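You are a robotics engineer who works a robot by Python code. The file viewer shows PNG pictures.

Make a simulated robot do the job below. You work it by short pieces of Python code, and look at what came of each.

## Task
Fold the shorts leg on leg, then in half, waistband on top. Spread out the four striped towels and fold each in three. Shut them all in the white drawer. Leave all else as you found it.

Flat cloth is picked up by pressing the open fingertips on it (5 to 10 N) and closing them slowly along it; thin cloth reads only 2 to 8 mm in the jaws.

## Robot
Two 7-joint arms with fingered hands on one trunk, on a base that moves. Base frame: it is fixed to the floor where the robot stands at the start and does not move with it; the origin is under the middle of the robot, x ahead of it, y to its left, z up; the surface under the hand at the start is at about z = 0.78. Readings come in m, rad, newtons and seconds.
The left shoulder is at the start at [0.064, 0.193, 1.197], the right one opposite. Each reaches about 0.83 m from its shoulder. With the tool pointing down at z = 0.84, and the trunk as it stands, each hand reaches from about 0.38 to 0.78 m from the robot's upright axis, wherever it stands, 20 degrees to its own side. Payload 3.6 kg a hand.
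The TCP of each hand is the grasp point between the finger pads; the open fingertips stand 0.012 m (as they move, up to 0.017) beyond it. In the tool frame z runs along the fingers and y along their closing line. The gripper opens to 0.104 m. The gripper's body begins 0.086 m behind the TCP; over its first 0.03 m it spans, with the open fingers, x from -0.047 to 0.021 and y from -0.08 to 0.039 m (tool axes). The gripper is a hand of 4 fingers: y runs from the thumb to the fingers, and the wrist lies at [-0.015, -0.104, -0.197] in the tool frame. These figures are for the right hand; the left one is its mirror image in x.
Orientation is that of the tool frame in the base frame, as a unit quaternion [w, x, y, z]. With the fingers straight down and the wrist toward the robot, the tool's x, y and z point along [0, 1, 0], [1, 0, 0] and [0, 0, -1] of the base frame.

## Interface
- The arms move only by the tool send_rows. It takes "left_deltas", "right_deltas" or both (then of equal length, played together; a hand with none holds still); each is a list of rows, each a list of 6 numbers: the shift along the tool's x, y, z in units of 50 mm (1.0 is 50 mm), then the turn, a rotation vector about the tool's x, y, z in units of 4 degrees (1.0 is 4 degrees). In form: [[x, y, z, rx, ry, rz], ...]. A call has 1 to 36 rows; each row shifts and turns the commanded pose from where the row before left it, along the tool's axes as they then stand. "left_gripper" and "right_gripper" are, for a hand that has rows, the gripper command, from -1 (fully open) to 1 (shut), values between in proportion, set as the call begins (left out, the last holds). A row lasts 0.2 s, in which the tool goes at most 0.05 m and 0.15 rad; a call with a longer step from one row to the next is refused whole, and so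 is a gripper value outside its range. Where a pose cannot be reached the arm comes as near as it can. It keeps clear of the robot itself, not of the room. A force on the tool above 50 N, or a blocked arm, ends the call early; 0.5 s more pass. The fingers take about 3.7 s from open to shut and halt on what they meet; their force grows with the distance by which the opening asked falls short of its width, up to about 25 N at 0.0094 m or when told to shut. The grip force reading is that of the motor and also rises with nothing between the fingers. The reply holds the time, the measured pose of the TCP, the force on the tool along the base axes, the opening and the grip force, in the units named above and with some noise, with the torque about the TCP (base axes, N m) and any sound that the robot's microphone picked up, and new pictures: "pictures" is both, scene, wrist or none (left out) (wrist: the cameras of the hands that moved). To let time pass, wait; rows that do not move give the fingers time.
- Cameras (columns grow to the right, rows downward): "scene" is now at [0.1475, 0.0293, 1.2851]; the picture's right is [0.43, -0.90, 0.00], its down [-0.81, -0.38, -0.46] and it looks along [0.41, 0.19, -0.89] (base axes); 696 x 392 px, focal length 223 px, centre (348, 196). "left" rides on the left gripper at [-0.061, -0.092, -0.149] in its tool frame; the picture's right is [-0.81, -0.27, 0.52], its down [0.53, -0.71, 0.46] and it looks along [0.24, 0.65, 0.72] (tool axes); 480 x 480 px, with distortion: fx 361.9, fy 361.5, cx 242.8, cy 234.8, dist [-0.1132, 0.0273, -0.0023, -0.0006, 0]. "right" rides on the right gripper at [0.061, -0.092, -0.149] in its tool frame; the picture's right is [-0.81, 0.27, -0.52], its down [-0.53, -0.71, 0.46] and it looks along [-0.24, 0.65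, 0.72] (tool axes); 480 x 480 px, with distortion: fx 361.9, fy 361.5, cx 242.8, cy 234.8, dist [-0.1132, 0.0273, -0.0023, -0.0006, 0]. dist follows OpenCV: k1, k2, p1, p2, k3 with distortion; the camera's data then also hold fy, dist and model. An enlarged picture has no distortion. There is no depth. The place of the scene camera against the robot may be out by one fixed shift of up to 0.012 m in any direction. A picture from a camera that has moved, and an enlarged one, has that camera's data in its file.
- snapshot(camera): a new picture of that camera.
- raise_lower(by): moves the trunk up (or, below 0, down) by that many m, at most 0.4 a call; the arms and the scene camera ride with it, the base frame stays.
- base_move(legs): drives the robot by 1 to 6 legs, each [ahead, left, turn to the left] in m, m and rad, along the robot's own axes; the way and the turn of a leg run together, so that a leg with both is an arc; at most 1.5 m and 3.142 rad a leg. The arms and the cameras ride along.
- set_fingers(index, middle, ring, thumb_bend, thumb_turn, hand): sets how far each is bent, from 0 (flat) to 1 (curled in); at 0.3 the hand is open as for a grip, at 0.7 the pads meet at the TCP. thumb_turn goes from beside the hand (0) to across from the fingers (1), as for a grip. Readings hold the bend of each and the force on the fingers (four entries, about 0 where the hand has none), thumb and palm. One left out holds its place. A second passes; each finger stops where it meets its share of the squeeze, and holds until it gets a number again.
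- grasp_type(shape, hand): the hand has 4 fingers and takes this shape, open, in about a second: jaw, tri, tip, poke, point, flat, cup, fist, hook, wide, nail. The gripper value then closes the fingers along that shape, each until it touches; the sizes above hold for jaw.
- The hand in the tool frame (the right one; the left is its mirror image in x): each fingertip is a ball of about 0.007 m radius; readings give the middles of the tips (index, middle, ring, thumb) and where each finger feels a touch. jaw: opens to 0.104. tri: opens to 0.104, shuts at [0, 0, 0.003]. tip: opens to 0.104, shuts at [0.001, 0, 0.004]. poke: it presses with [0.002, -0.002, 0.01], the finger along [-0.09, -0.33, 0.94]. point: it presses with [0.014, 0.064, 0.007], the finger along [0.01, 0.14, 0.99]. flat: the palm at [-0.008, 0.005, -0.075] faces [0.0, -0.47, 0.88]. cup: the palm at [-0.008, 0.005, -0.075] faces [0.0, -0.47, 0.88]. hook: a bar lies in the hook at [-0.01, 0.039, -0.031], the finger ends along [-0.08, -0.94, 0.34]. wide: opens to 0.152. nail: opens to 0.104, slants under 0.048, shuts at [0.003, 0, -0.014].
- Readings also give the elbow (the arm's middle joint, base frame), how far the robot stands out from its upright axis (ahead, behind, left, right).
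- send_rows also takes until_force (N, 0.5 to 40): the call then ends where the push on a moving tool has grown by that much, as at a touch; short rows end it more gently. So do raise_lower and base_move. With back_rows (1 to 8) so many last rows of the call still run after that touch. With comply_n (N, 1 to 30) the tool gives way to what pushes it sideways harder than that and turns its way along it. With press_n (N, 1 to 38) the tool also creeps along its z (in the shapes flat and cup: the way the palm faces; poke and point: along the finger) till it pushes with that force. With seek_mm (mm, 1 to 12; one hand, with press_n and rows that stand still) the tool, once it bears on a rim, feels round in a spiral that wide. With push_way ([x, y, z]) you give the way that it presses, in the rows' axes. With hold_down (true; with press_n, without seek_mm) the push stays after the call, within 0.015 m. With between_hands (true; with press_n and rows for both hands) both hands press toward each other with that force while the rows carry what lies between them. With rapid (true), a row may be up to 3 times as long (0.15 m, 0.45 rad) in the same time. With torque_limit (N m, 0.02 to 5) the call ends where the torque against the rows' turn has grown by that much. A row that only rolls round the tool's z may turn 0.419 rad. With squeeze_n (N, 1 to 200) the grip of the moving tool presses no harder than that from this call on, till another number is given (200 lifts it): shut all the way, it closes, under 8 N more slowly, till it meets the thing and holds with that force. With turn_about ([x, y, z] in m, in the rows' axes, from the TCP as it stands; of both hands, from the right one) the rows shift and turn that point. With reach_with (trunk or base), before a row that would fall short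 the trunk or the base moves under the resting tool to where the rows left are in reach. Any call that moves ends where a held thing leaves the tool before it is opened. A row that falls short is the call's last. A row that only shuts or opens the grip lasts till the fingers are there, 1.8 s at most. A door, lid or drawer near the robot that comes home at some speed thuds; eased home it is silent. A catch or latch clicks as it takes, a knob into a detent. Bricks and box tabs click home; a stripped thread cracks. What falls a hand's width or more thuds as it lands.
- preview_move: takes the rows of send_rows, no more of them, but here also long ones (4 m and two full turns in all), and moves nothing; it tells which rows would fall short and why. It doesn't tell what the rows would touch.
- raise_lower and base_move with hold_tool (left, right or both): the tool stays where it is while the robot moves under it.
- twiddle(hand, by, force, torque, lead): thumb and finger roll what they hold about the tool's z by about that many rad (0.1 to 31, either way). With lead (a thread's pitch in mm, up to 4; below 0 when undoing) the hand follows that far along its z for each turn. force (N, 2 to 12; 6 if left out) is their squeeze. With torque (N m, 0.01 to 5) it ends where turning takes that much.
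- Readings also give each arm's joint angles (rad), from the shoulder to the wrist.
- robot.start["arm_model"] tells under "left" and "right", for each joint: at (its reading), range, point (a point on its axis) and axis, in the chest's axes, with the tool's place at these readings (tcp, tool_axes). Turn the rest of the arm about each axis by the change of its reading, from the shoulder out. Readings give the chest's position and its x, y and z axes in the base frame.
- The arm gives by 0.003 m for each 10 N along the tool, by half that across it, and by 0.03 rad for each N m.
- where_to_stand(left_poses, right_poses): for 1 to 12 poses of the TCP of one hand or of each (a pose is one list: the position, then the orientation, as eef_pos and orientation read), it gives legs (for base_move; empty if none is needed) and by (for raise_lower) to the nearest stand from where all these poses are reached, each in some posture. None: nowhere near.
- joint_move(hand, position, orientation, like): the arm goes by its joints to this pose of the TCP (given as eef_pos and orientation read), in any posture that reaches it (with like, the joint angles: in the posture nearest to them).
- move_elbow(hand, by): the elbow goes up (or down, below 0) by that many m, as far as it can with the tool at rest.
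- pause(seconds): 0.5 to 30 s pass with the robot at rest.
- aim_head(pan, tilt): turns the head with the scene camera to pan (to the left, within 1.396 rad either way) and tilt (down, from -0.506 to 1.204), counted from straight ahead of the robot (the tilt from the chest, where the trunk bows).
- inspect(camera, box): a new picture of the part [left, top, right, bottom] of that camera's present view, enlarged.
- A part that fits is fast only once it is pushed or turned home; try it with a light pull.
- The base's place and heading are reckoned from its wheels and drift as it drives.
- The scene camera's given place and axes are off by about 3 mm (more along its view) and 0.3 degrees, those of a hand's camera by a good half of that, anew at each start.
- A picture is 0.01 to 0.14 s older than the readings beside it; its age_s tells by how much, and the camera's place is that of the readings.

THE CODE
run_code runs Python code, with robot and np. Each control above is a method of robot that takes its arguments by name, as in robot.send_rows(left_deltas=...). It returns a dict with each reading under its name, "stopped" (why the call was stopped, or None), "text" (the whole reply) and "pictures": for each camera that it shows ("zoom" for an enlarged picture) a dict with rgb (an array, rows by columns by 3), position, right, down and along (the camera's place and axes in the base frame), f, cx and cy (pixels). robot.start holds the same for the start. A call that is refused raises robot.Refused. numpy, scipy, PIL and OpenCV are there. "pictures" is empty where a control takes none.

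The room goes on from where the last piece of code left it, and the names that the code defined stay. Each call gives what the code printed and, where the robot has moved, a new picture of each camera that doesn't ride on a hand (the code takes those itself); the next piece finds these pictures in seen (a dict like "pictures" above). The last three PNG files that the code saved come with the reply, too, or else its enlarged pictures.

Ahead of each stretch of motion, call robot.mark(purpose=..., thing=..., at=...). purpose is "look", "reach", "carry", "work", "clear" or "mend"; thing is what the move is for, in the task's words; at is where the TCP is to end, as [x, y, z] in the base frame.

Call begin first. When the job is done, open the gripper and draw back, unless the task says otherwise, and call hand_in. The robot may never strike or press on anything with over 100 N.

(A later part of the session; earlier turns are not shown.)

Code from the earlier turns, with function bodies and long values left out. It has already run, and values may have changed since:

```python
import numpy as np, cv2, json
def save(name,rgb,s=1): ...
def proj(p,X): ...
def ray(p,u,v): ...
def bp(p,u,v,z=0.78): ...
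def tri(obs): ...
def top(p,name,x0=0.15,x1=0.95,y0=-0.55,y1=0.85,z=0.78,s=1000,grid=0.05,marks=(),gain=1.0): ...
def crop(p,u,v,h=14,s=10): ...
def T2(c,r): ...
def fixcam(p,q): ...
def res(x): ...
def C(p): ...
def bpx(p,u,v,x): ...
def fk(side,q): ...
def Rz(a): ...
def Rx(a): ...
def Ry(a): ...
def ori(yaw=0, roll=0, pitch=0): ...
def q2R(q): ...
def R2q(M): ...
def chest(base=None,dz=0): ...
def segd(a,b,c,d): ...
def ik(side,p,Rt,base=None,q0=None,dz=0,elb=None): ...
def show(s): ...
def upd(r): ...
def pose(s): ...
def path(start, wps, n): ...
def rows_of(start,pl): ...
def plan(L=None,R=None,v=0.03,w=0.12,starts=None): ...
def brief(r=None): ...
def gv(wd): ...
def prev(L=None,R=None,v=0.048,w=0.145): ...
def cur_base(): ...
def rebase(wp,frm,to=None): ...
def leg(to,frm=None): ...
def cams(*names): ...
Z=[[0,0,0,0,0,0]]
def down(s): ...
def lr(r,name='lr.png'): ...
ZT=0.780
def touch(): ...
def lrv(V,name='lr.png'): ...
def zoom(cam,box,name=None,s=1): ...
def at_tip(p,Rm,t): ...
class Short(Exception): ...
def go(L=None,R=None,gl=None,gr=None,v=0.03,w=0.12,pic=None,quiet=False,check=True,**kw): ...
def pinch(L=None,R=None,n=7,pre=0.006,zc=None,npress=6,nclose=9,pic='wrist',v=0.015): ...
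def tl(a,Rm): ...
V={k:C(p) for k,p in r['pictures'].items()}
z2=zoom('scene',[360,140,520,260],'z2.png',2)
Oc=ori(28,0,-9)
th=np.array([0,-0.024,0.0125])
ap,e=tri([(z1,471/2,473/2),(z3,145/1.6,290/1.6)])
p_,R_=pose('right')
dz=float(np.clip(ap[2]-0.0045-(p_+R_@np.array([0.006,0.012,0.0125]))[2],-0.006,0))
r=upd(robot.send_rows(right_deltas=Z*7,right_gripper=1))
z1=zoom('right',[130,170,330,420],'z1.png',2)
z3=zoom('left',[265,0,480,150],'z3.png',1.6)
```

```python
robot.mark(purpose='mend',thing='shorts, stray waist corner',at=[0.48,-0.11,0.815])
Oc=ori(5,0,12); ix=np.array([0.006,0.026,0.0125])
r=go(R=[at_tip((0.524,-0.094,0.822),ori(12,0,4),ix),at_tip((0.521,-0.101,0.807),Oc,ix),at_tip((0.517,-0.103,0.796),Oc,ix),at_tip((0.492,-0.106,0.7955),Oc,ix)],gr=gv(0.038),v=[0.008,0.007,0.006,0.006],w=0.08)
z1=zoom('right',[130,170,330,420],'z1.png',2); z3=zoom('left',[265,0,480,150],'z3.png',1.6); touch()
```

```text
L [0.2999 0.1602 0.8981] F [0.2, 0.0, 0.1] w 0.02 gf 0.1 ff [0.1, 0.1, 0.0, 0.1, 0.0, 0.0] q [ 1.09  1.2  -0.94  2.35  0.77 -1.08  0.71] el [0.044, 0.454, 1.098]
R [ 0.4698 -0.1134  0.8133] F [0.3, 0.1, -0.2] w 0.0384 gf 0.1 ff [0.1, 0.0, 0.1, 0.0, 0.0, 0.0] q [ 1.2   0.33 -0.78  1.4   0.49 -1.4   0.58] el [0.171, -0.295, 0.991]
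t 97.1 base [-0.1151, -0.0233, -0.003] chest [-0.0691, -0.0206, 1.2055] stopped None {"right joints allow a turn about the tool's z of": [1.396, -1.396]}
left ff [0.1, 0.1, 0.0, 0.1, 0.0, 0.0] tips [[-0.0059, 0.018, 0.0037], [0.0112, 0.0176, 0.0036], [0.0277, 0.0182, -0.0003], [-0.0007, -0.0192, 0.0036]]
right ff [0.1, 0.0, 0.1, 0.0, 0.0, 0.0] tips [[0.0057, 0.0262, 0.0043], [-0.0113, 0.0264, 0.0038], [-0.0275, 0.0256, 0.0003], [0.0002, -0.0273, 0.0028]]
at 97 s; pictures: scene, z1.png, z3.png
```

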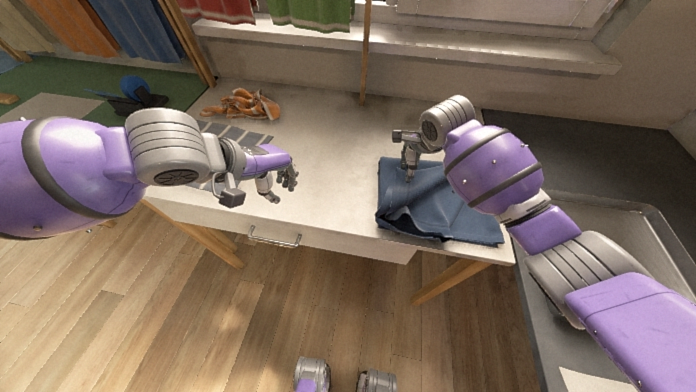

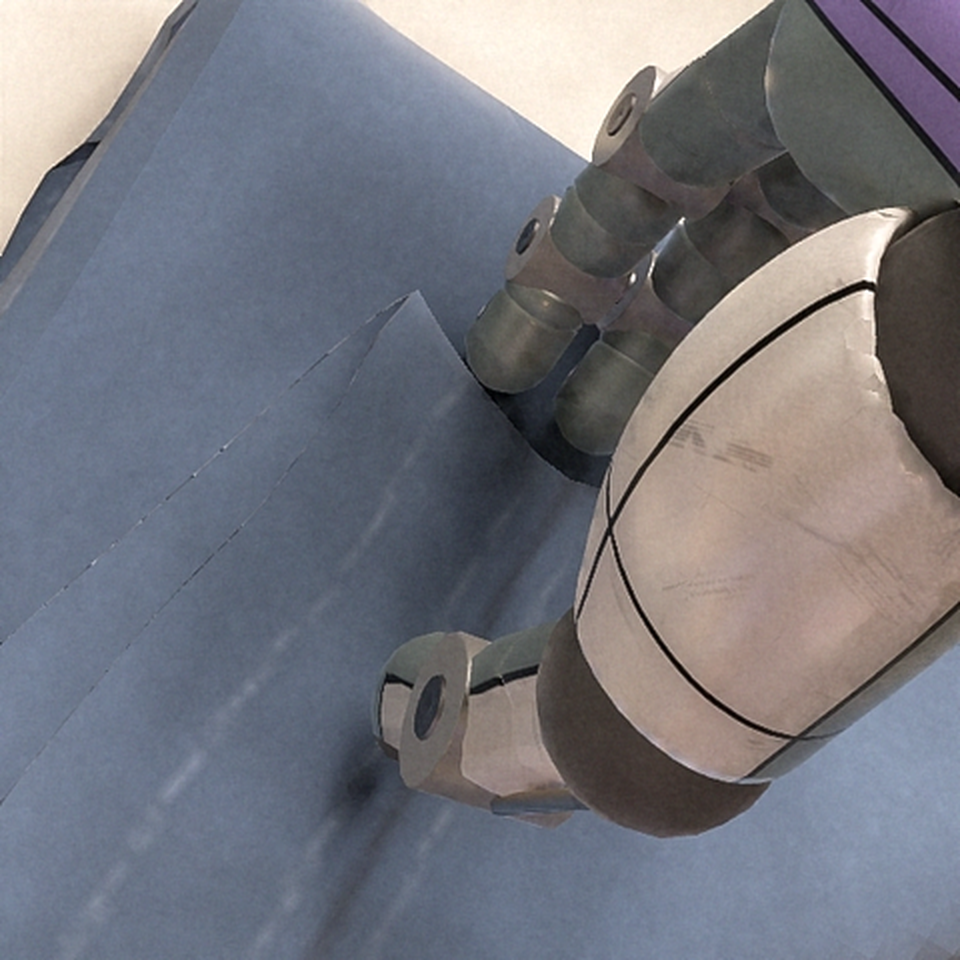

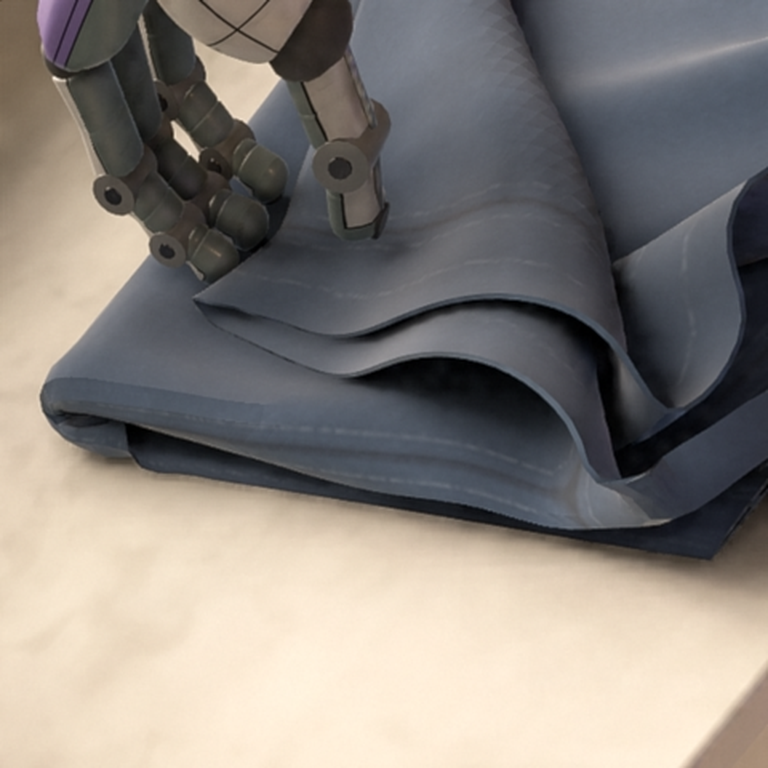

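```python
Oc=ori(5,0,-3)
go(R=[at_tip((0.49,-0.106,0.7965),Oc,ix)],w=0.06,quiet=True)
r=upd(robot.send_rows(right_deltas=Z*7,right_gripper=1)); brief(r); touch()
z1=zoom('right',[130,170,330,420],'z1.png',2); z3=zoom('left',[265,0,480,150],'z3.png',1.6)
```

```text
L [0.3    0.1602 0.8981] F [0.3, 0.2, 0.2] w 0.02 gf 0.1 ff [0.0, 0.0, 0.0, 0.1, 0.0, 0.1] q [ 1.09  1.2  -0.94  2.35  0.77 -1.08  0.71] el [0.044, 0.454, 1.098]
R [ 0.4637 -0.1145  0.8079] F [0.5, 0.3, 1.3] w 0.0 gf 25.3 ff [0.1, 0.1, 0.1, 0.1, 0.0, 0.0] q [ 1.04  0.42 -0.79  1.63  0.27 -1.23  0.7 ] el [0.13, -0.322, 0.965]
t 102.2 base [-0.1151, -0.0233, -0.003] chest [-0.069, -0.0205, 1.2055] stopped None {'left_mean force': [0.27, 0.11, 0.13], 'right_mean force': [0.29, -0.04, 1.12], "right joints allow a turn about the tool's z of": [2.094, -1.92]}
left ff [0.0, 0.0, 0.0, 0.1, 0.0, 0.1] tips [[-0.0059, 0.018, 0.0037], [0.0112, 0.0176, 0.0036], [0.0277, 0.0182, -0.0003], [-0.0007, -0.0192, 0.0036]]
right ff [0.1, 0.1, 0.1, 0.1, 0.0, 0.0] tips [[0.0061, 0.0062, 0.0051], [-0.0129, 0.0024, 0.0047], [-0.0285, -0.0002, 0.002], [0.0005, -0.0082, 0.004]]
at 102 s; pictures: scene, z1.png, z3.png
```

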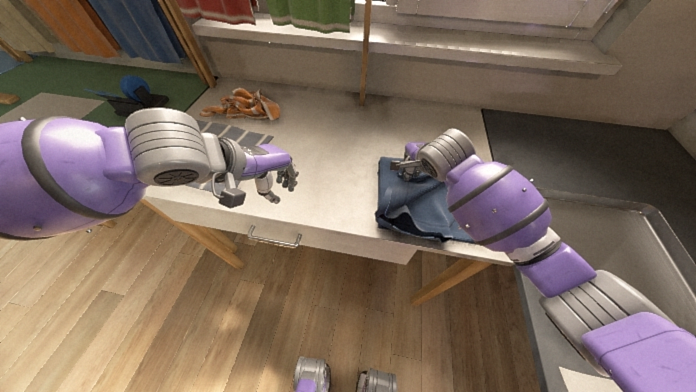

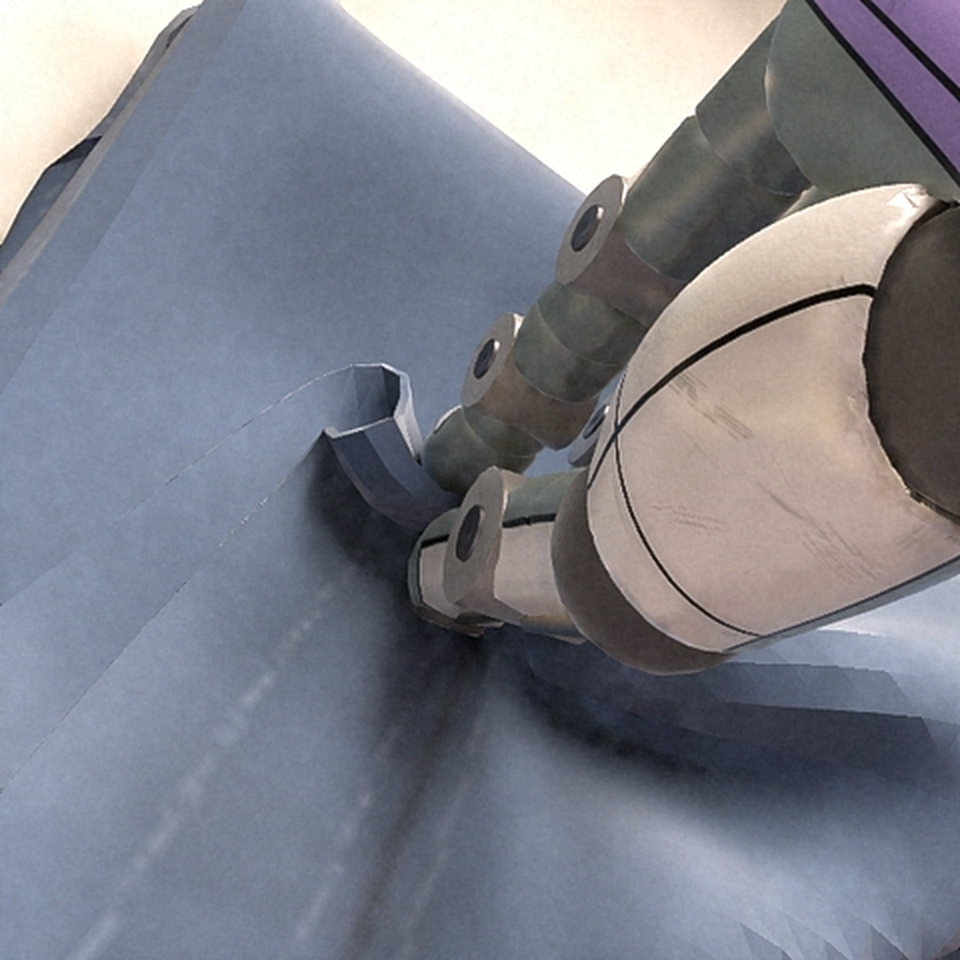

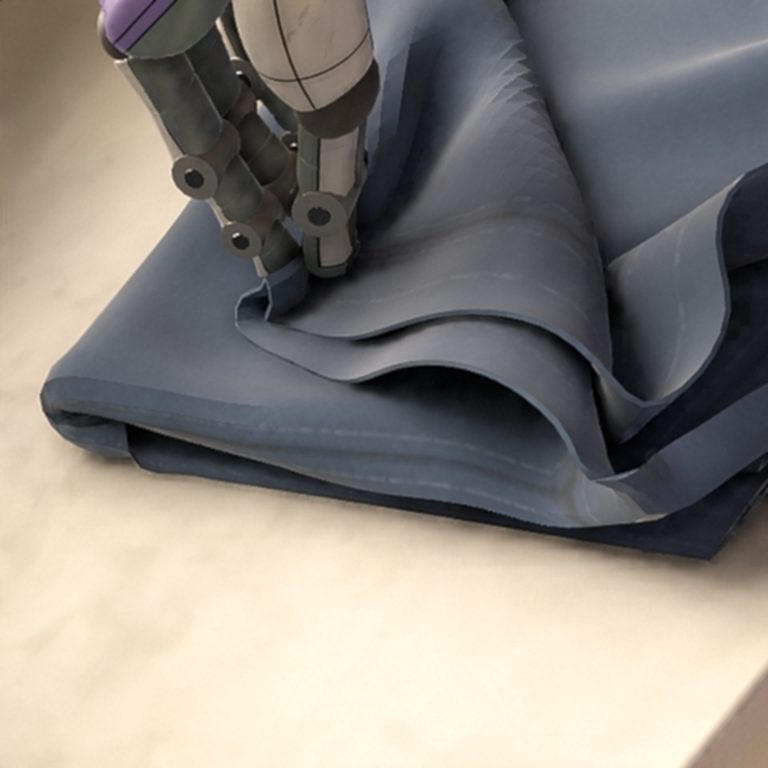

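```python
robot.mark(purpose='mend',thing='shorts, stray waist corner',at=[0.32,-0.228,0.825])
r=go(R=[((0.45,-0.125,0.85),ori(12,0,-3)),((0.385,-0.18,0.88),ori(40,0,-10)),((0.335,-0.218,0.85),ori(60,0,-18)),((0.322,-0.228,0.824),ori(66,0,-22))],v=0.016,pic='both'); lr(r)
z2=zoom('scene',[360,140,520,260],'z2.png',2); z3=zoom('left',[265,0,480,150],'z3.png',1.4)
```

```text
L [0.3    0.1602 0.8981] F [0.3, 0.2, 0.2] w 0.02 gf 0.1 ff [0.0, 0.1, 0.0, 0.0, 0.0, 0.0] q [ 1.09  1.2  -0.94  2.35  0.78 -1.08  0.71] el [0.044, 0.454, 1.098]
R [ 0.321  -0.2283  0.8235] F [0.4, 0.4, 0.1] w 0.0 gf 25.7 ff [0.0, 0.0, 0.1, 0.1, 0.1, 0.0] q [ 0.61  1.08 -0.53  1.75  2.02 -0.76 -1.29] el [0.0, -0.481, 1.041]
t 105.8 base [-0.1151, -0.0233, -0.003] chest [-0.0688, -0.0206, 1.2053] stopped None {"right joints allow a turn about the tool's z of": [0.349, -2.618]}
at 106 s; pictures: scene, lr.png, z2.png, z3.png
```

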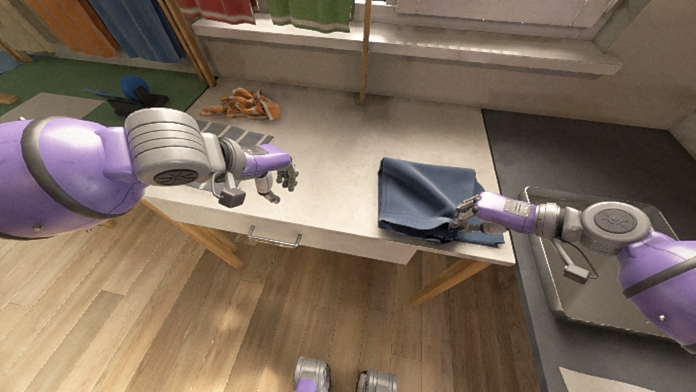

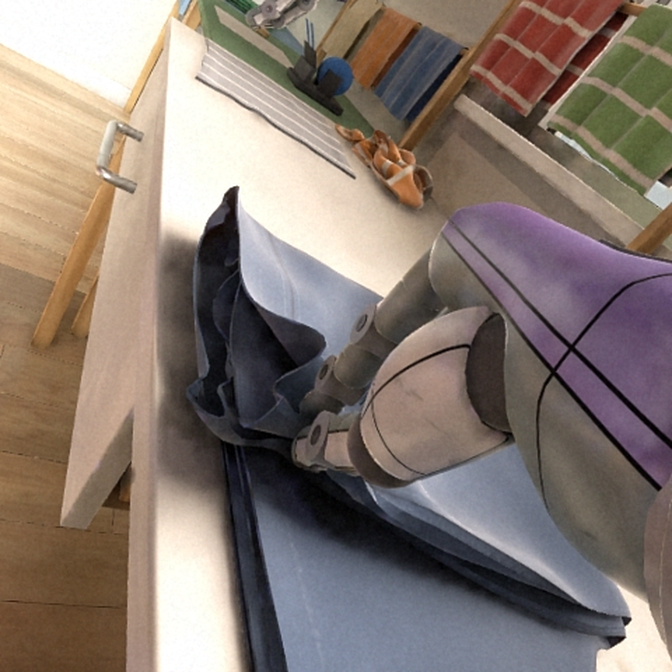

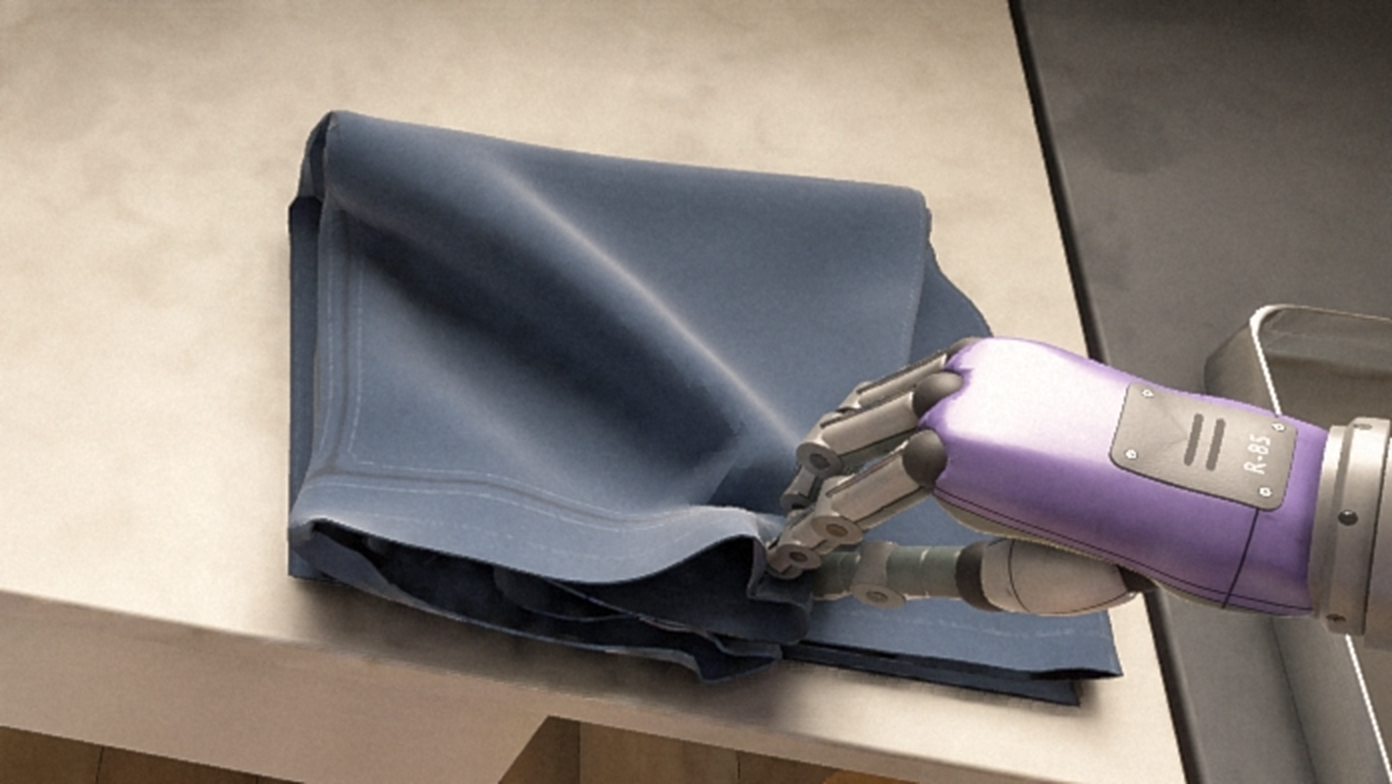

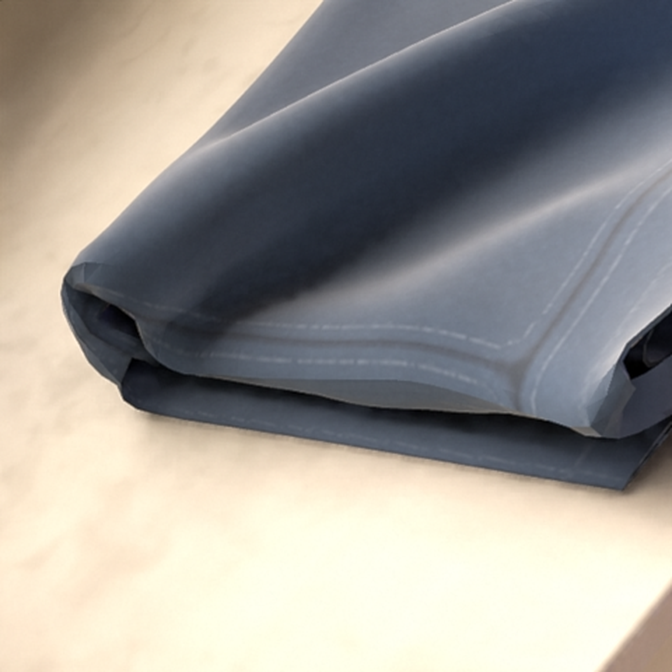

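```python
robot.mark(purpose='clear',thing='shorts, let go of the corner',at=[0.33,-0.27,0.89])
go(R=[((0.324,-0.224,0.817),ori(66,0,-16))],v=0.008,quiet=True)
upd(robot.send_rows(right_deltas=Z,right_gripper=gv(0.028)))
r=go(R=[((0.318,-0.24,0.815),ori(66,0,-2)),((0.308,-0.275,0.816),ori(64,0,6)),((0.30,-0.30,0.89),ori(40,0,0))],v=[0.01,0.012,0.03],pic='both'); lr(r)
z2=zoom('scene',[360,140,520,260],'z2.png',2); z3=zoom('left',[265,0,480,150],'z3.png',1.4)
```

```text
L [0.2999 0.1604 0.8979] F [0.2, 0.3, 0.2] w 0.02 gf 0.2 ff [0.0, 0.1, 0.0, 0.0, 0.0, 0.1] q [ 1.09  1.2  -0.94  2.35  0.77 -1.08  0.71] el [0.044, 0.454, 1.099]
R [ 0.2996 -0.2991  0.8899] F [0.5, 0.1, 0.0] w 0.0296 gf 0.1 ff [0.0, 0.1, 0.0, 0.1, 0.0, 0.0] q [ 0.8   1.47 -0.68  2.13  1.36 -0.7  -0.08] el [-0.012, -0.522, 1.158]
t 110.4 base [-0.1151, -0.0233, -0.003] chest [-0.0691, -0.0205, 1.2059] stopped None {"right joints allow a turn about the tool's z of": [2.618, -3.142]}
at 110 s; pictures: scene, lr.png, z2.png, z3.png
```

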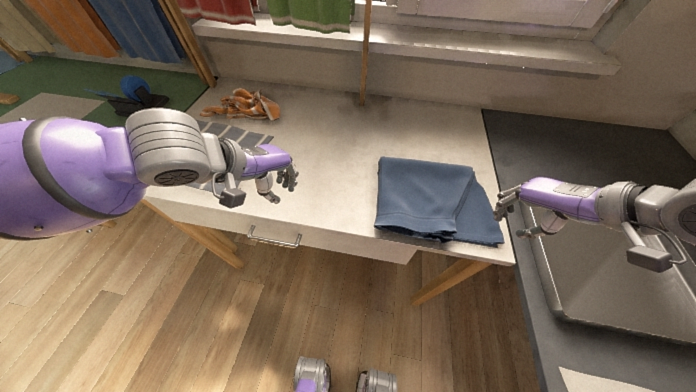

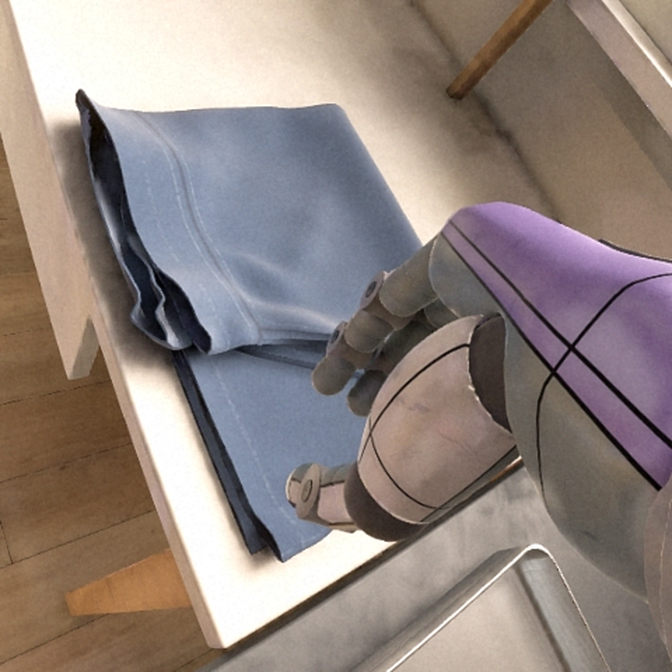

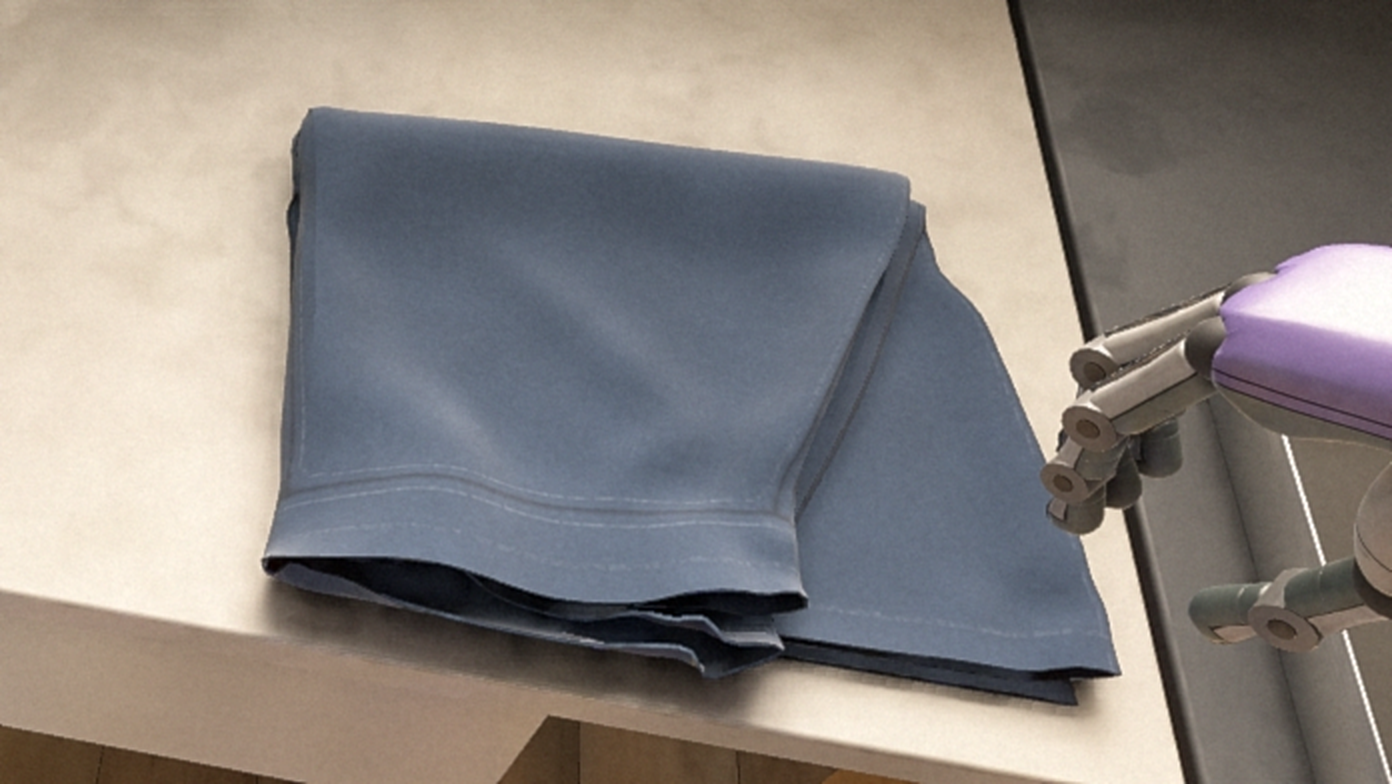

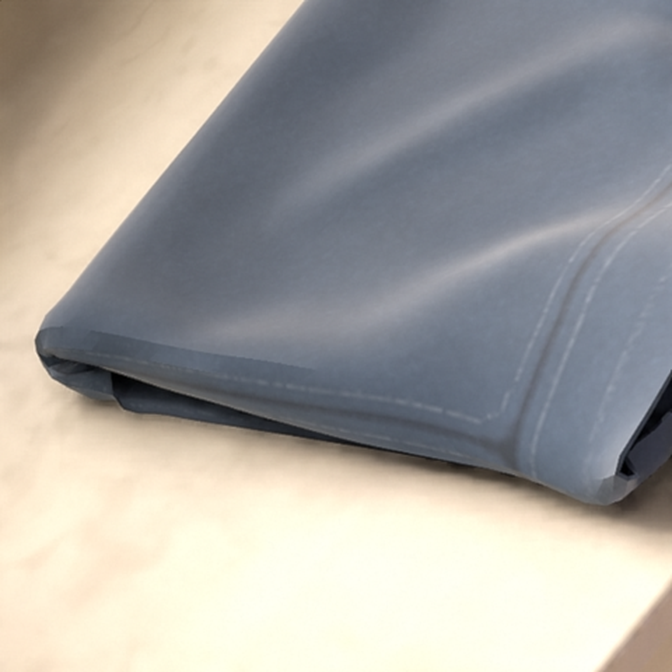

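```python
robot.mark(purpose='look',thing='striped towels',at=[0.30,0.16,0.898])
r=upd(robot.aim_head(pan=0.42,tilt=0.5)); S1=C(r['pictures']['scene'])
zr=zoom('scene',[255,75,450,190],'z1.png',2)
zo=zoom('scene',[250,190,390,290],'z2.png',1.6)
Lc=robot.snapshot(camera='left')['pictures']['left']; save('l.png',Lc['rgb'],1.5)
```

```text
at 112 s; pictures: scene, z1.png, z2.png, l.png
```

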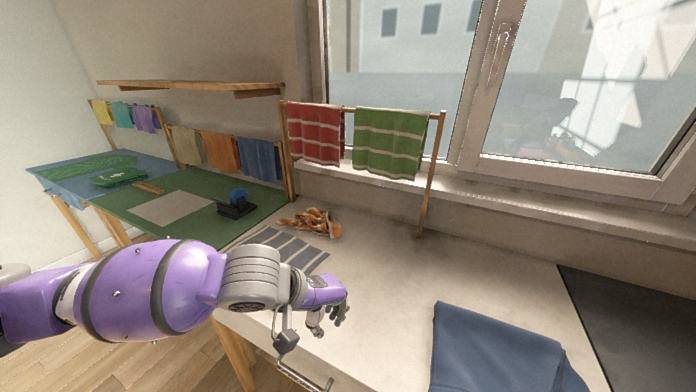

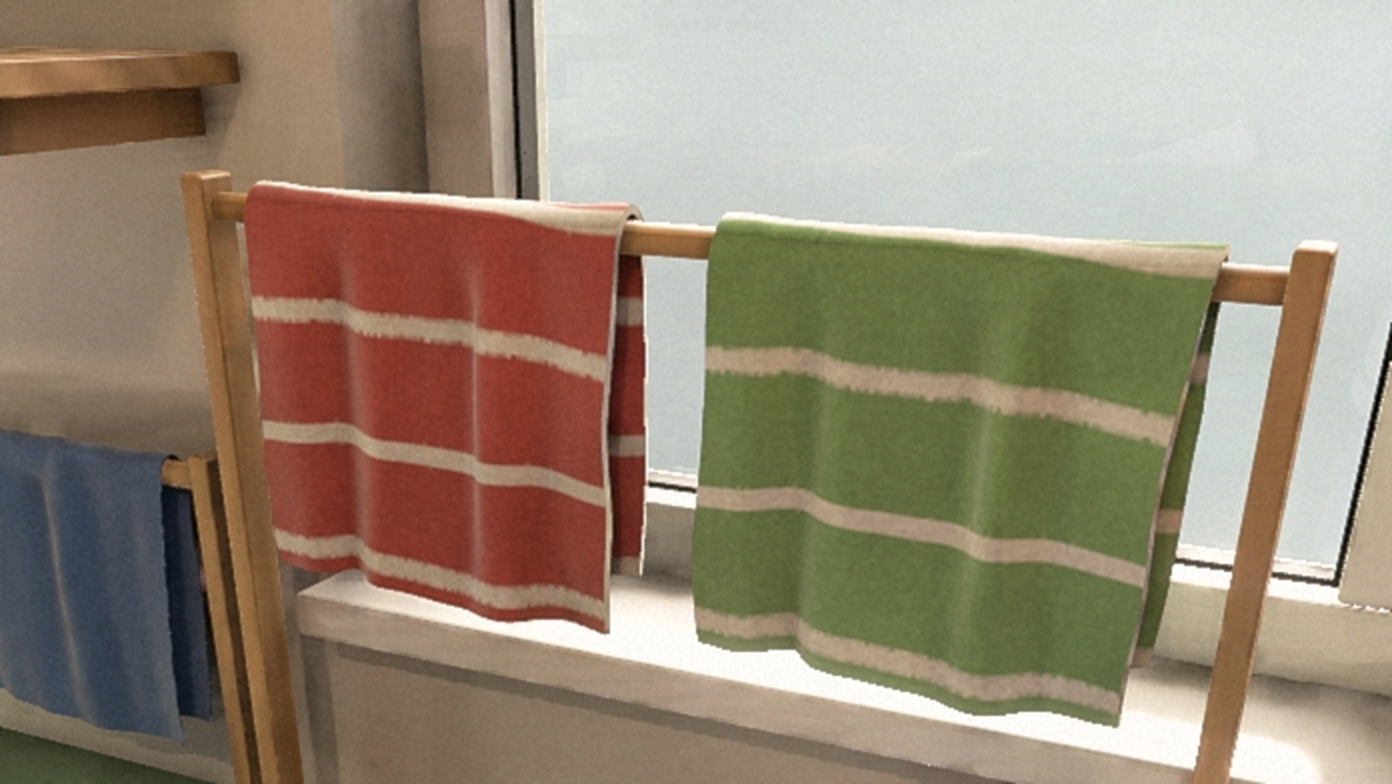

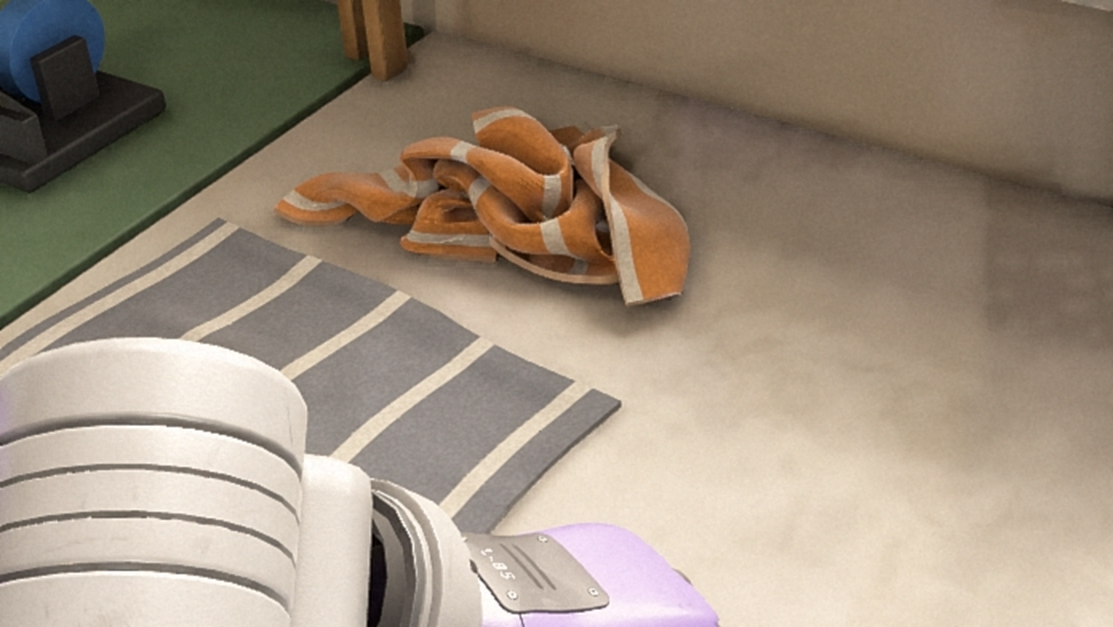

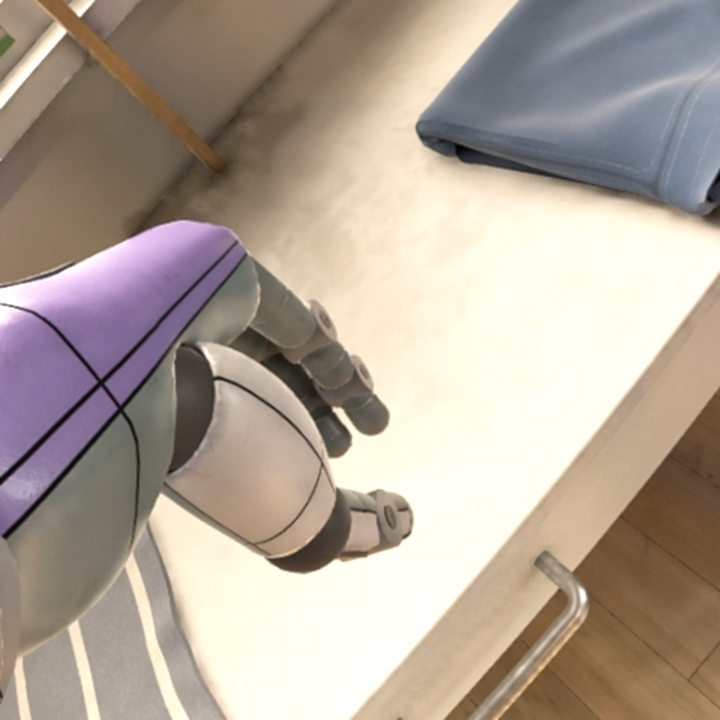

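```python
for B in[(0.03,0.28,30),(0.03,0.26,40),(0.0,0.25,35)]:
    print(B)
    for nm,pn,pf,pl_,pr_ in[('left edge',(0.385,0.65,0.793),(0.595,0.63,0.793),0,0),('L laid',(0.36,0.46,0.815),(0.57,0.44,0.815),25,-25),('right edge',(0.355,0.35,0.793),(0.56,0.33,0.793),0,0),('R laid',(0.375,0.54,0.815),(0.58,0.52,0.815),-25,25)]:
        print('  ',nm,show(ik('left',pn,ori(-96,0,pl_),B)),'|',show(ik('right',pf,ori(84,0,pr_),B)))
print('legs',bp(C(seen['scene']),243,383,0.0))
```

```text
(0.03, 0.28, 30)
   left edge err 0.000 q [ 1.33  0.47 -0.93  1.09  1.55 -1.64 -1.77] el [0.13 0.7  1.03] wr [0.41 0.75 0.99] | err 0.000 q [ 1.5  -0.08 -0.62  0.41  0.96 -0.91 -0.82] el [0.4  0.33 1.06] wr [0.6  0.52 0.99]
   L laid err 0.000 q [ 1.16  0.25 -1.09  1.79  0.95 -1.75 -0.95] el [0.15 0.63 0.97] wr [0.38 0.47 1.04] | err 0.000 q [ 0.88  0.74 -0.65  1.54  1.63 -0.64 -0.93] el [0.39 0.04 0.99] wr [0.57 0.26 0.95]
   right edge err 0.000 q [ 1.09  0.19 -1.13  1.67  1.22 -1.43 -1.02] el [0.14 0.61 0.96] wr [0.38 0.45 0.99] | err 0.000 q [ 0.78  0.83 -0.48  1.69  1.23 -1.07 -0.62] el [0.37 0.01 1.  ] wr [0.56 0.22 0.99]
   R laid err 0.000 q [ 1.21  0.4  -0.87  1.1   1.86 -1.67 -1.73] el [0.13 0.68 1.  ] wr [0.41 0.72 0.95] | err 0.000 q [ 1.4   0.07 -0.67  0.86  0.67 -1.48 -0.5 ] el [0.42 0.28 1.04] wr [0.59 0.51 1.04]
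(0.03, 0.26, 40)
   left edge err 0.000 q [ 1.49  0.16 -1.03  0.67  1.51 -1.67 -1.98] el [0.15 0.65 1.05] wr [0.41 0.75 0.99] | err 0.000 q [ 1.36  0.16 -0.58  0.74  0.9  -0.98 -0.62] el [0.42 0.3  1.03] wr [0.6  0.52 0.99]
   L laid err 0.000 q [ 1.23  0.1  -1.17  1.64  0.97 -1.74 -1.08] el [0.12 0.6  0.98] wr [0.38 0.47 1.04] | err 0.000 q [ 0.72  0.93 -0.57  1.63  1.7  -0.49 -0.89] el [0.41 0.02 1.01] wr [0.57 0.26 0.95]
   right edge err 0.000 q [ 1.15  0.05 -1.19  1.52  1.26 -1.47 -1.14] el [0.12 0.58 0.97] wr [0.38 0.45 0.99] | err 0.000 q [ 0.53  0.99 -0.31  1.78  1.27 -0.94 -0.53] el [ 0.4  -0.01  1.02] wr [0.56 0.22 0.99]
   R laid err 0.000 q [ 1.38  0.13 -0.97  0.72  1.81 -1.77 -1.9 ] el [0.14 0.63 1.02] wr [0.41 0.72 0.95] | err 0.000 q [ 1.32  0.26 -0.59  1.04  0.69 -1.53 -0.42] el [0.43 0.27 1.02] wr [0.59 0.51 1.04]
(0.0, 0.25, 35)
   left edge err 0.000 q [ 1.55  0.14 -0.99  0.44  1.5  -1.67 -2.09] el [0.16 0.63 1.07] wr [0.41 0.75 0.99] | err 0.026 q [ 1.64 -0.1  -0.81  0.06  1.3  -0.79 -1.  ] el [0.38 0.31 1.07] wr [0.57 0.51 0.99]
   L laid err 0.000 q [ 1.26  0.15 -1.12  1.57  0.99 -1.71 -1.1 ] el [0.12 0.6  0.99] wr [0.38 0.47 1.04] | err 0.000 q [ 0.9   0.74 -0.6   1.43  1.67 -0.65 -0.98] el [0.38 0.04 0.99] wr [0.57 0.26 0.95]
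   right edge err 0.000 q [ 1.19  0.09 -1.15  1.45  1.3  -1.44 -1.17] el [0.12 0.57 0.97] wr [0.38 0.45 0.99] | err 0.000 q [ 0.8   0.83 -0.44  1.59  1.25 -1.06 -0.64] el [0.37 0.01 1.  ] wr [0.56 0.22 0.99]
   R laid err 0.000 q [ 1.43  0.12 -0.93  0.53  1.8  -1.79 -1.99] el [0.15 0.61 1.04] wr [0.41 0.72 0.95] | err 0.000 q [ 1.54  0.05 -0.63  0.53  0.69 -1.36 -0.61] el [0.4  0.3  1.07] wr [0.59 0.51 1.04]
legs [0.3467 0.6979 0.    ]
at 112 s; pictures: none, as the robot has not moved
```

```python
robot.mark(purpose='reach',thing='grey striped towel',at=[0.385,0.65,0.80])
upd(robot.aim_head(pan=-0.1,tilt=1.0))
r=upd(robot.base_move(legs=[leg((0.03,0.31,35))])); brief(r)
V=cams('scene','left','right'); lrv(V)
def zbox(p,pts,m=12):
    uv=proj(p,pts); return [max(0,uv[:,0].min()-m),max(0,uv[:,1].min()-m),min(p['rgb'].shape[1],uv[:,0].max()+m),min(p['rgb'].shape[0],uv[:,1].max()+m)]
def ztop(name,x0,x1,y0,y1,z=ZT+0.003,s=2000,zn=None,marks=()):
    p=C(robot.snapshot(camera='scene')['pictures']['scene'])
    zz=zoom('scene',zbox(p,[(x,y,z) for x in(x0,x1) for y in(y0,y1)],2),zn,2)
    top(zz,name,x0,x1,y0,y1,z,s,marks=marks); return zz
zz=ztop('t.png',0.28,0.85,0.25,0.72,s=1700,zn='z1.png')
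```

```text
L [0.2607 0.6983 0.8979] F [0.3, 0.3, 0.0] w 0.02 gf 0.1 ff [0.0, 0.0, 0.1, 0.1, 0.1, 0.0] q [ 1.09  1.2  -0.94  2.35  0.77 -1.08  0.71] el [-0.118, 0.789, 1.099]
R [0.527  0.3235 0.8899] F [0.2, 0.1, 0.0] w 0.0296 gf 0.1 ff [0.0, 0.0, 0.0, 0.0, 0.0, 0.0] q [ 0.8   1.47 -0.68  2.13  1.36 -0.7  -0.09] el [0.401, -0.039, 1.158]
t 116.4 base [0.0243, 0.3117, 0.615] chest [0.0647, 0.3372, 1.2059] stopped None {}
at 116 s; pictures: scene, lr.png, z1.png, t.png
```

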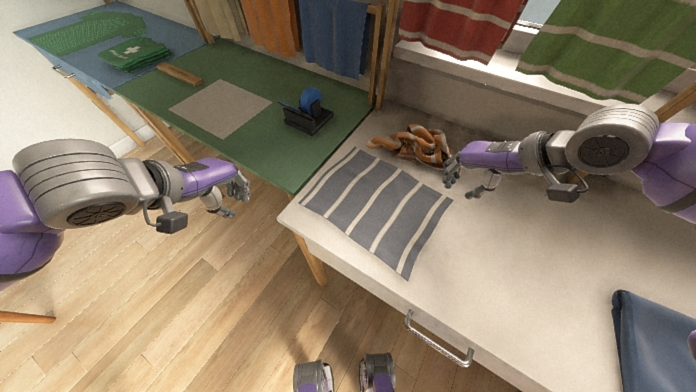

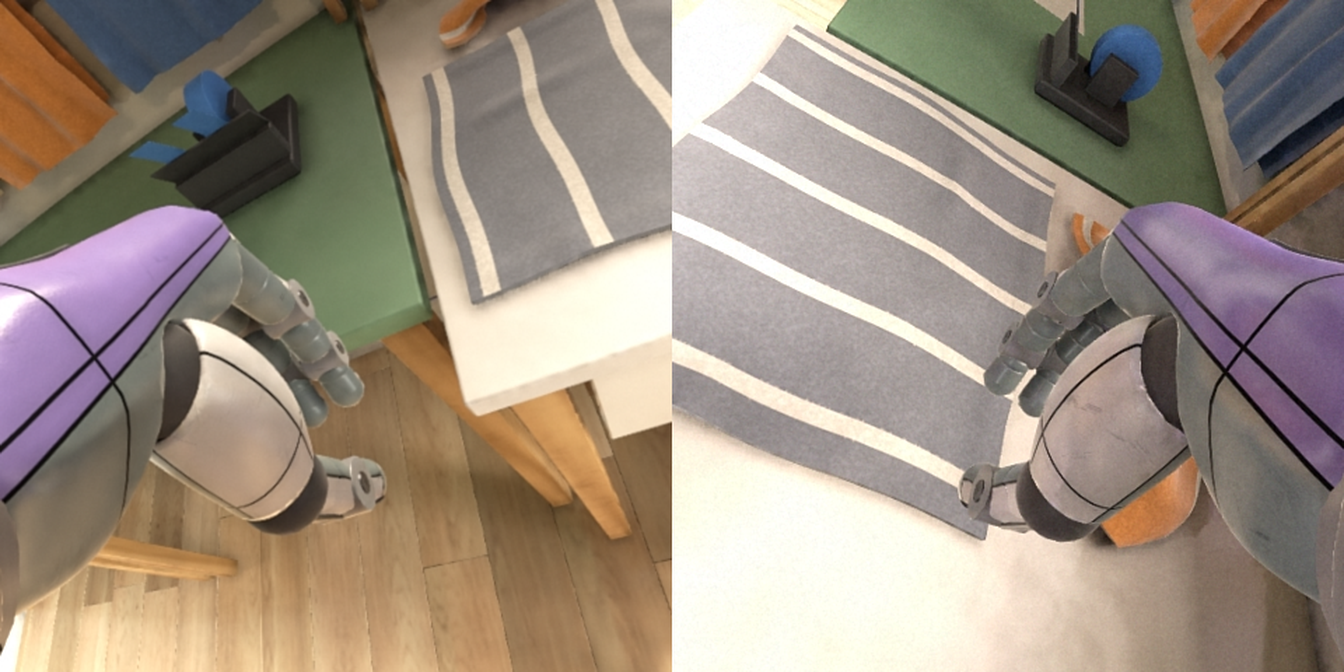

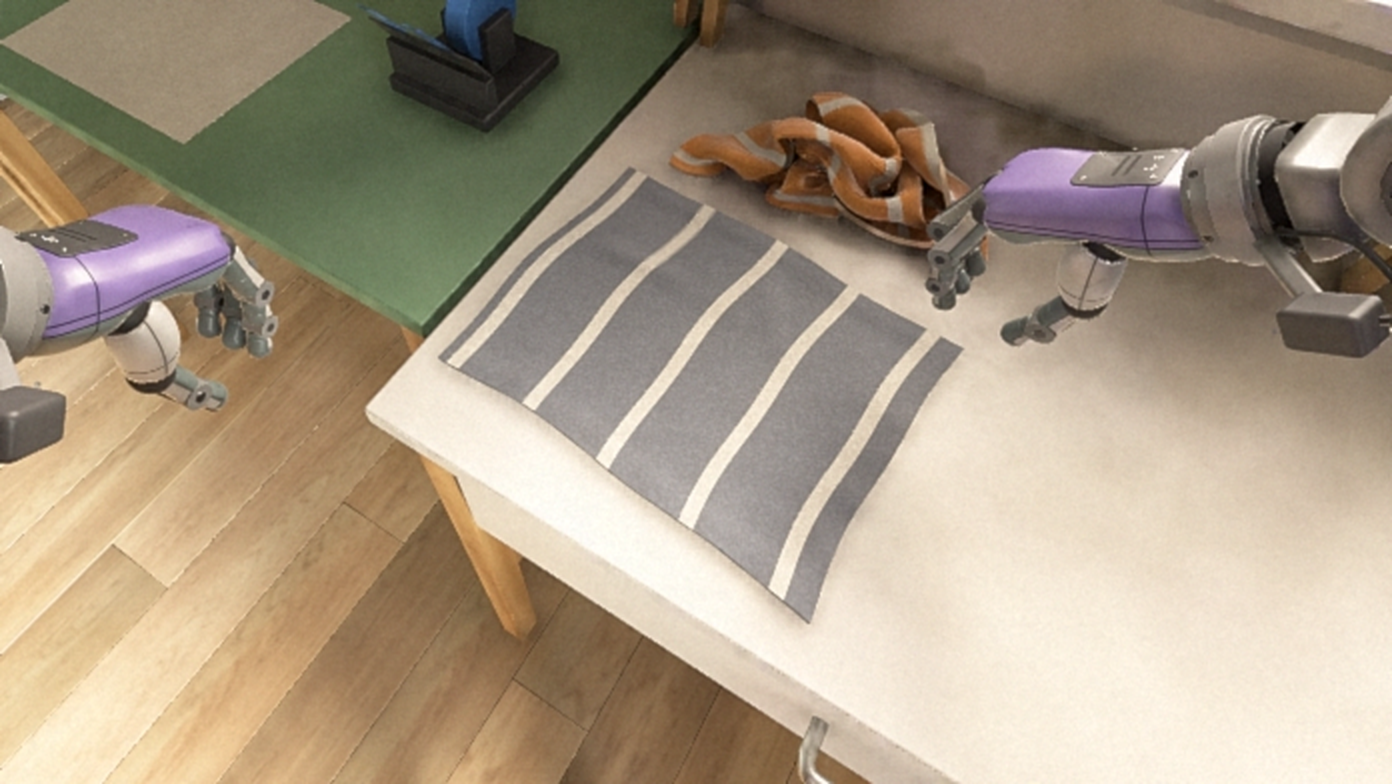

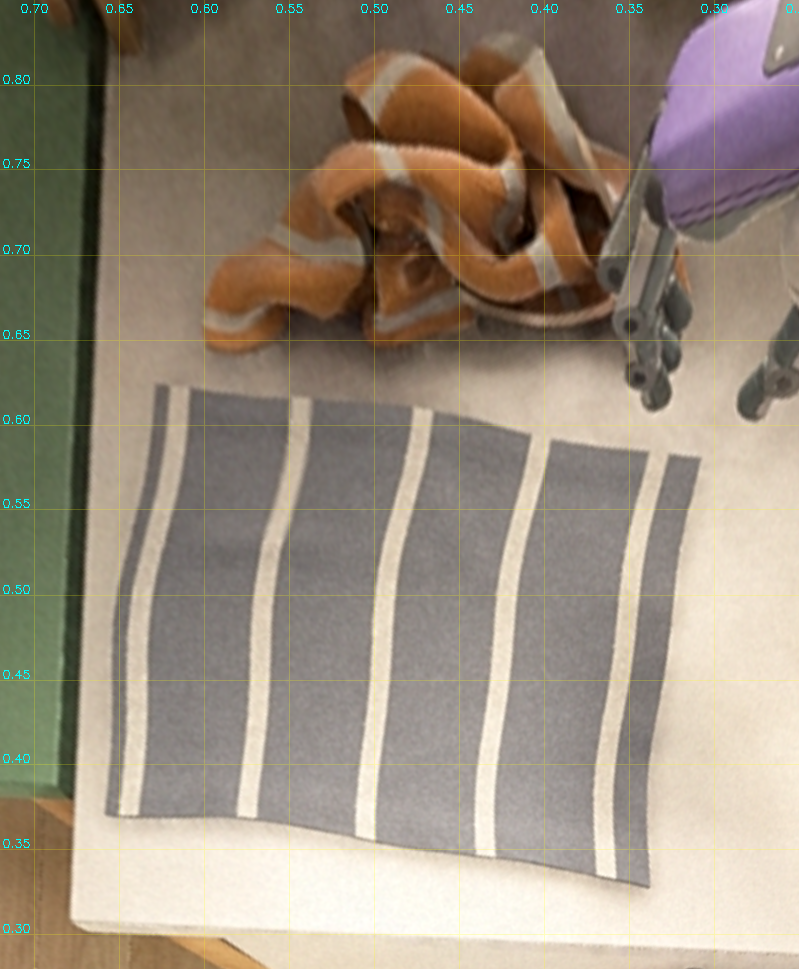

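```python
print('green corner',tri([(V['left'],423/1.4,297/1.4),(zz,421/2,322/2),(V['right'],(829-672)/1.4,27/1.4)]))
print('towel corner',tri([(V['left'],473/1.4,301/1.4),(zz,440/2,357/2),(V['right'],(795-672)/1.4,26/1.4)]))
print('drawer corner',bpx(V['left'],612/1.4,437/1.4,0.305),bpx(zz,477/2,527/2,0.305),tri([(V['left'],612/1.4,437/1.4),(zz,477/2,527/2)]))
OL=ori(-95); OR=ori(83)
robot.mark(purpose='reach',thing='grey striped towel, left end',at=[0.395,0.636,0.795])
go(L=[((0.375,0.645,0.845),ori(-85)),((0.395,0.636,0.80),OL)],R=[((0.575,0.585,0.86),ori(78)),((0.586,0.612,0.80),OR)],gl=gv(0.025),gr=gv(0.025),v=[0.035,0.016],w=0.13)
robot.mark(purpose='work',thing='grey striped towel, pinch',at=[0.395,0.636,0.795])
r=pinch(L=1,R=1,n=6,nclose=6); lr(r)
```

```text
green corner (array([0.3908, 0.6861, 0.7814]), [0.002, 0.0025, 0.0029])
towel corner (array([0.37  , 0.6544, 0.785 ]), [0.0007, 0.0006, 0.0013])
drawer corner [0.305  0.6102 0.6474] [0.305  0.5983 0.6423] (array([0.3138, 0.6087, 0.6112]), [0.0023, 0.0023])
L [0.3955 0.6357 0.8014] F [0.1, 0.3, 0.0] w 0.0228 gf 0.1 ff [0.1, 0.0, 0.0, 0.0, 0.0, 0.1] q [ 1.46  0.35 -1.19  1.07  1.68 -1.52 -1.68] el [0.135, 0.7219, 1.046]
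R [0.5858 0.6108 0.8002] F [0.1, 0.1, 0.2] w 0.0244 gf 0.0 ff [0.0, 0.0, 0.1, 0.1, 0.0, 0.0] q [ 1.32  0.36 -0.88  1.09  1.07 -0.96 -0.41] el [0.44, 0.257, 1.019]
t 121.0 base [0.0244, 0.3119, 0.615] chest [0.0649, 0.337, 1.2054] stopped None {"left joints allow a turn about the tool's z of": [1.571, -3.665], "right joints allow a turn about the tool's z of": [2.094, -0.524]}
L [0.3952 0.6345 0.7944] F [-0.2, 0.6, 5.9] w 0.0264 gf 0.0 ff [0.0, 0.0, 0.0, 0.0, 0.0, 0.1] q [ 1.45  0.34 -1.19  1.04  1.68 -1.51 -1.7 ] el [0.136, 0.719, 1.043]
R [0.5855 0.6116 0.7945] F [0.2, -1.3, 5.5] w 0.0248 gf 0.1 ff [0.0, 0.0, 0.1, 0.1, 0.0, 0.0] q [ 1.32  0.35 -0.88  1.06  1.07 -0.95 -0.42] el [0.439, 0.259, 1.017]
t 122.7 base [0.0244, 0.3119, 0.615] chest [0.0642, 0.3365, 1.2055] stopped None {'left_mean force': [0.14, 0.56, 3.34], 'right_mean force': [0.22, -0.51, 3.29], "left joints allow a turn about the tool's z of": [1.571, -3.665], "right joints allow a turn about the tool's z of": [2.094, -0.524]}
L [0.3952 0.635  0.7955] F [0.3, 0.0, 6.2] w 0.0 gf 24.3 ff [0.0, 0.0, 0.0, 0.0, 0.0, 0.0] q [ 1.45  0.34 -1.19  1.05  1.67 -1.51 -1.7 ] el [0.136, 0.72, 1.043]
R [0.5852 0.6118 0.7937] F [-1.1, -1.0, 6.9] w 0.0 gf 25.3 ff [0.1, 0.0, 0.1, 0.0, 0.0, 0.0] q [ 1.32  0.35 -0.88  1.06  1.08 -0.94 -0.43] el [0.438, 0.26, 1.017]
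t 126.0 base [0.0244, 0.3119, 0.615] chest [0.064, 0.3364, 1.2055] stopped None {'left_mean force': [0.04, 0.25, 5.77], 'right_mean force': [-1.22, -0.65, 5.87], "left joints allow a turn about the tool's z of": [1.571, -3.665], "right joints allow a turn about the tool's z of": [2.094, -0.524]}
left ff [0.0, 0.0, 0.0, 0.0, 0.0, 0.0] tips [[-0.0075, 0.002, 0.0041], [0.0137, 0.0028, 0.0042], [0.0281, 0.0004, 0.0], [0.0019, -0.0072, 0.0035]]
right ff [0.1, 0.0, 0.1, 0.0, 0.0, 0.0] tips [[0.0059, -0.0004, 0.0037], [-0.0101, 0.0013, 0.0028], [-0.0281, -0.0004, -0.0006], [-0.0019, -0.0039, 0.002]]
at 126 s; pictures: scene, lr.png
```

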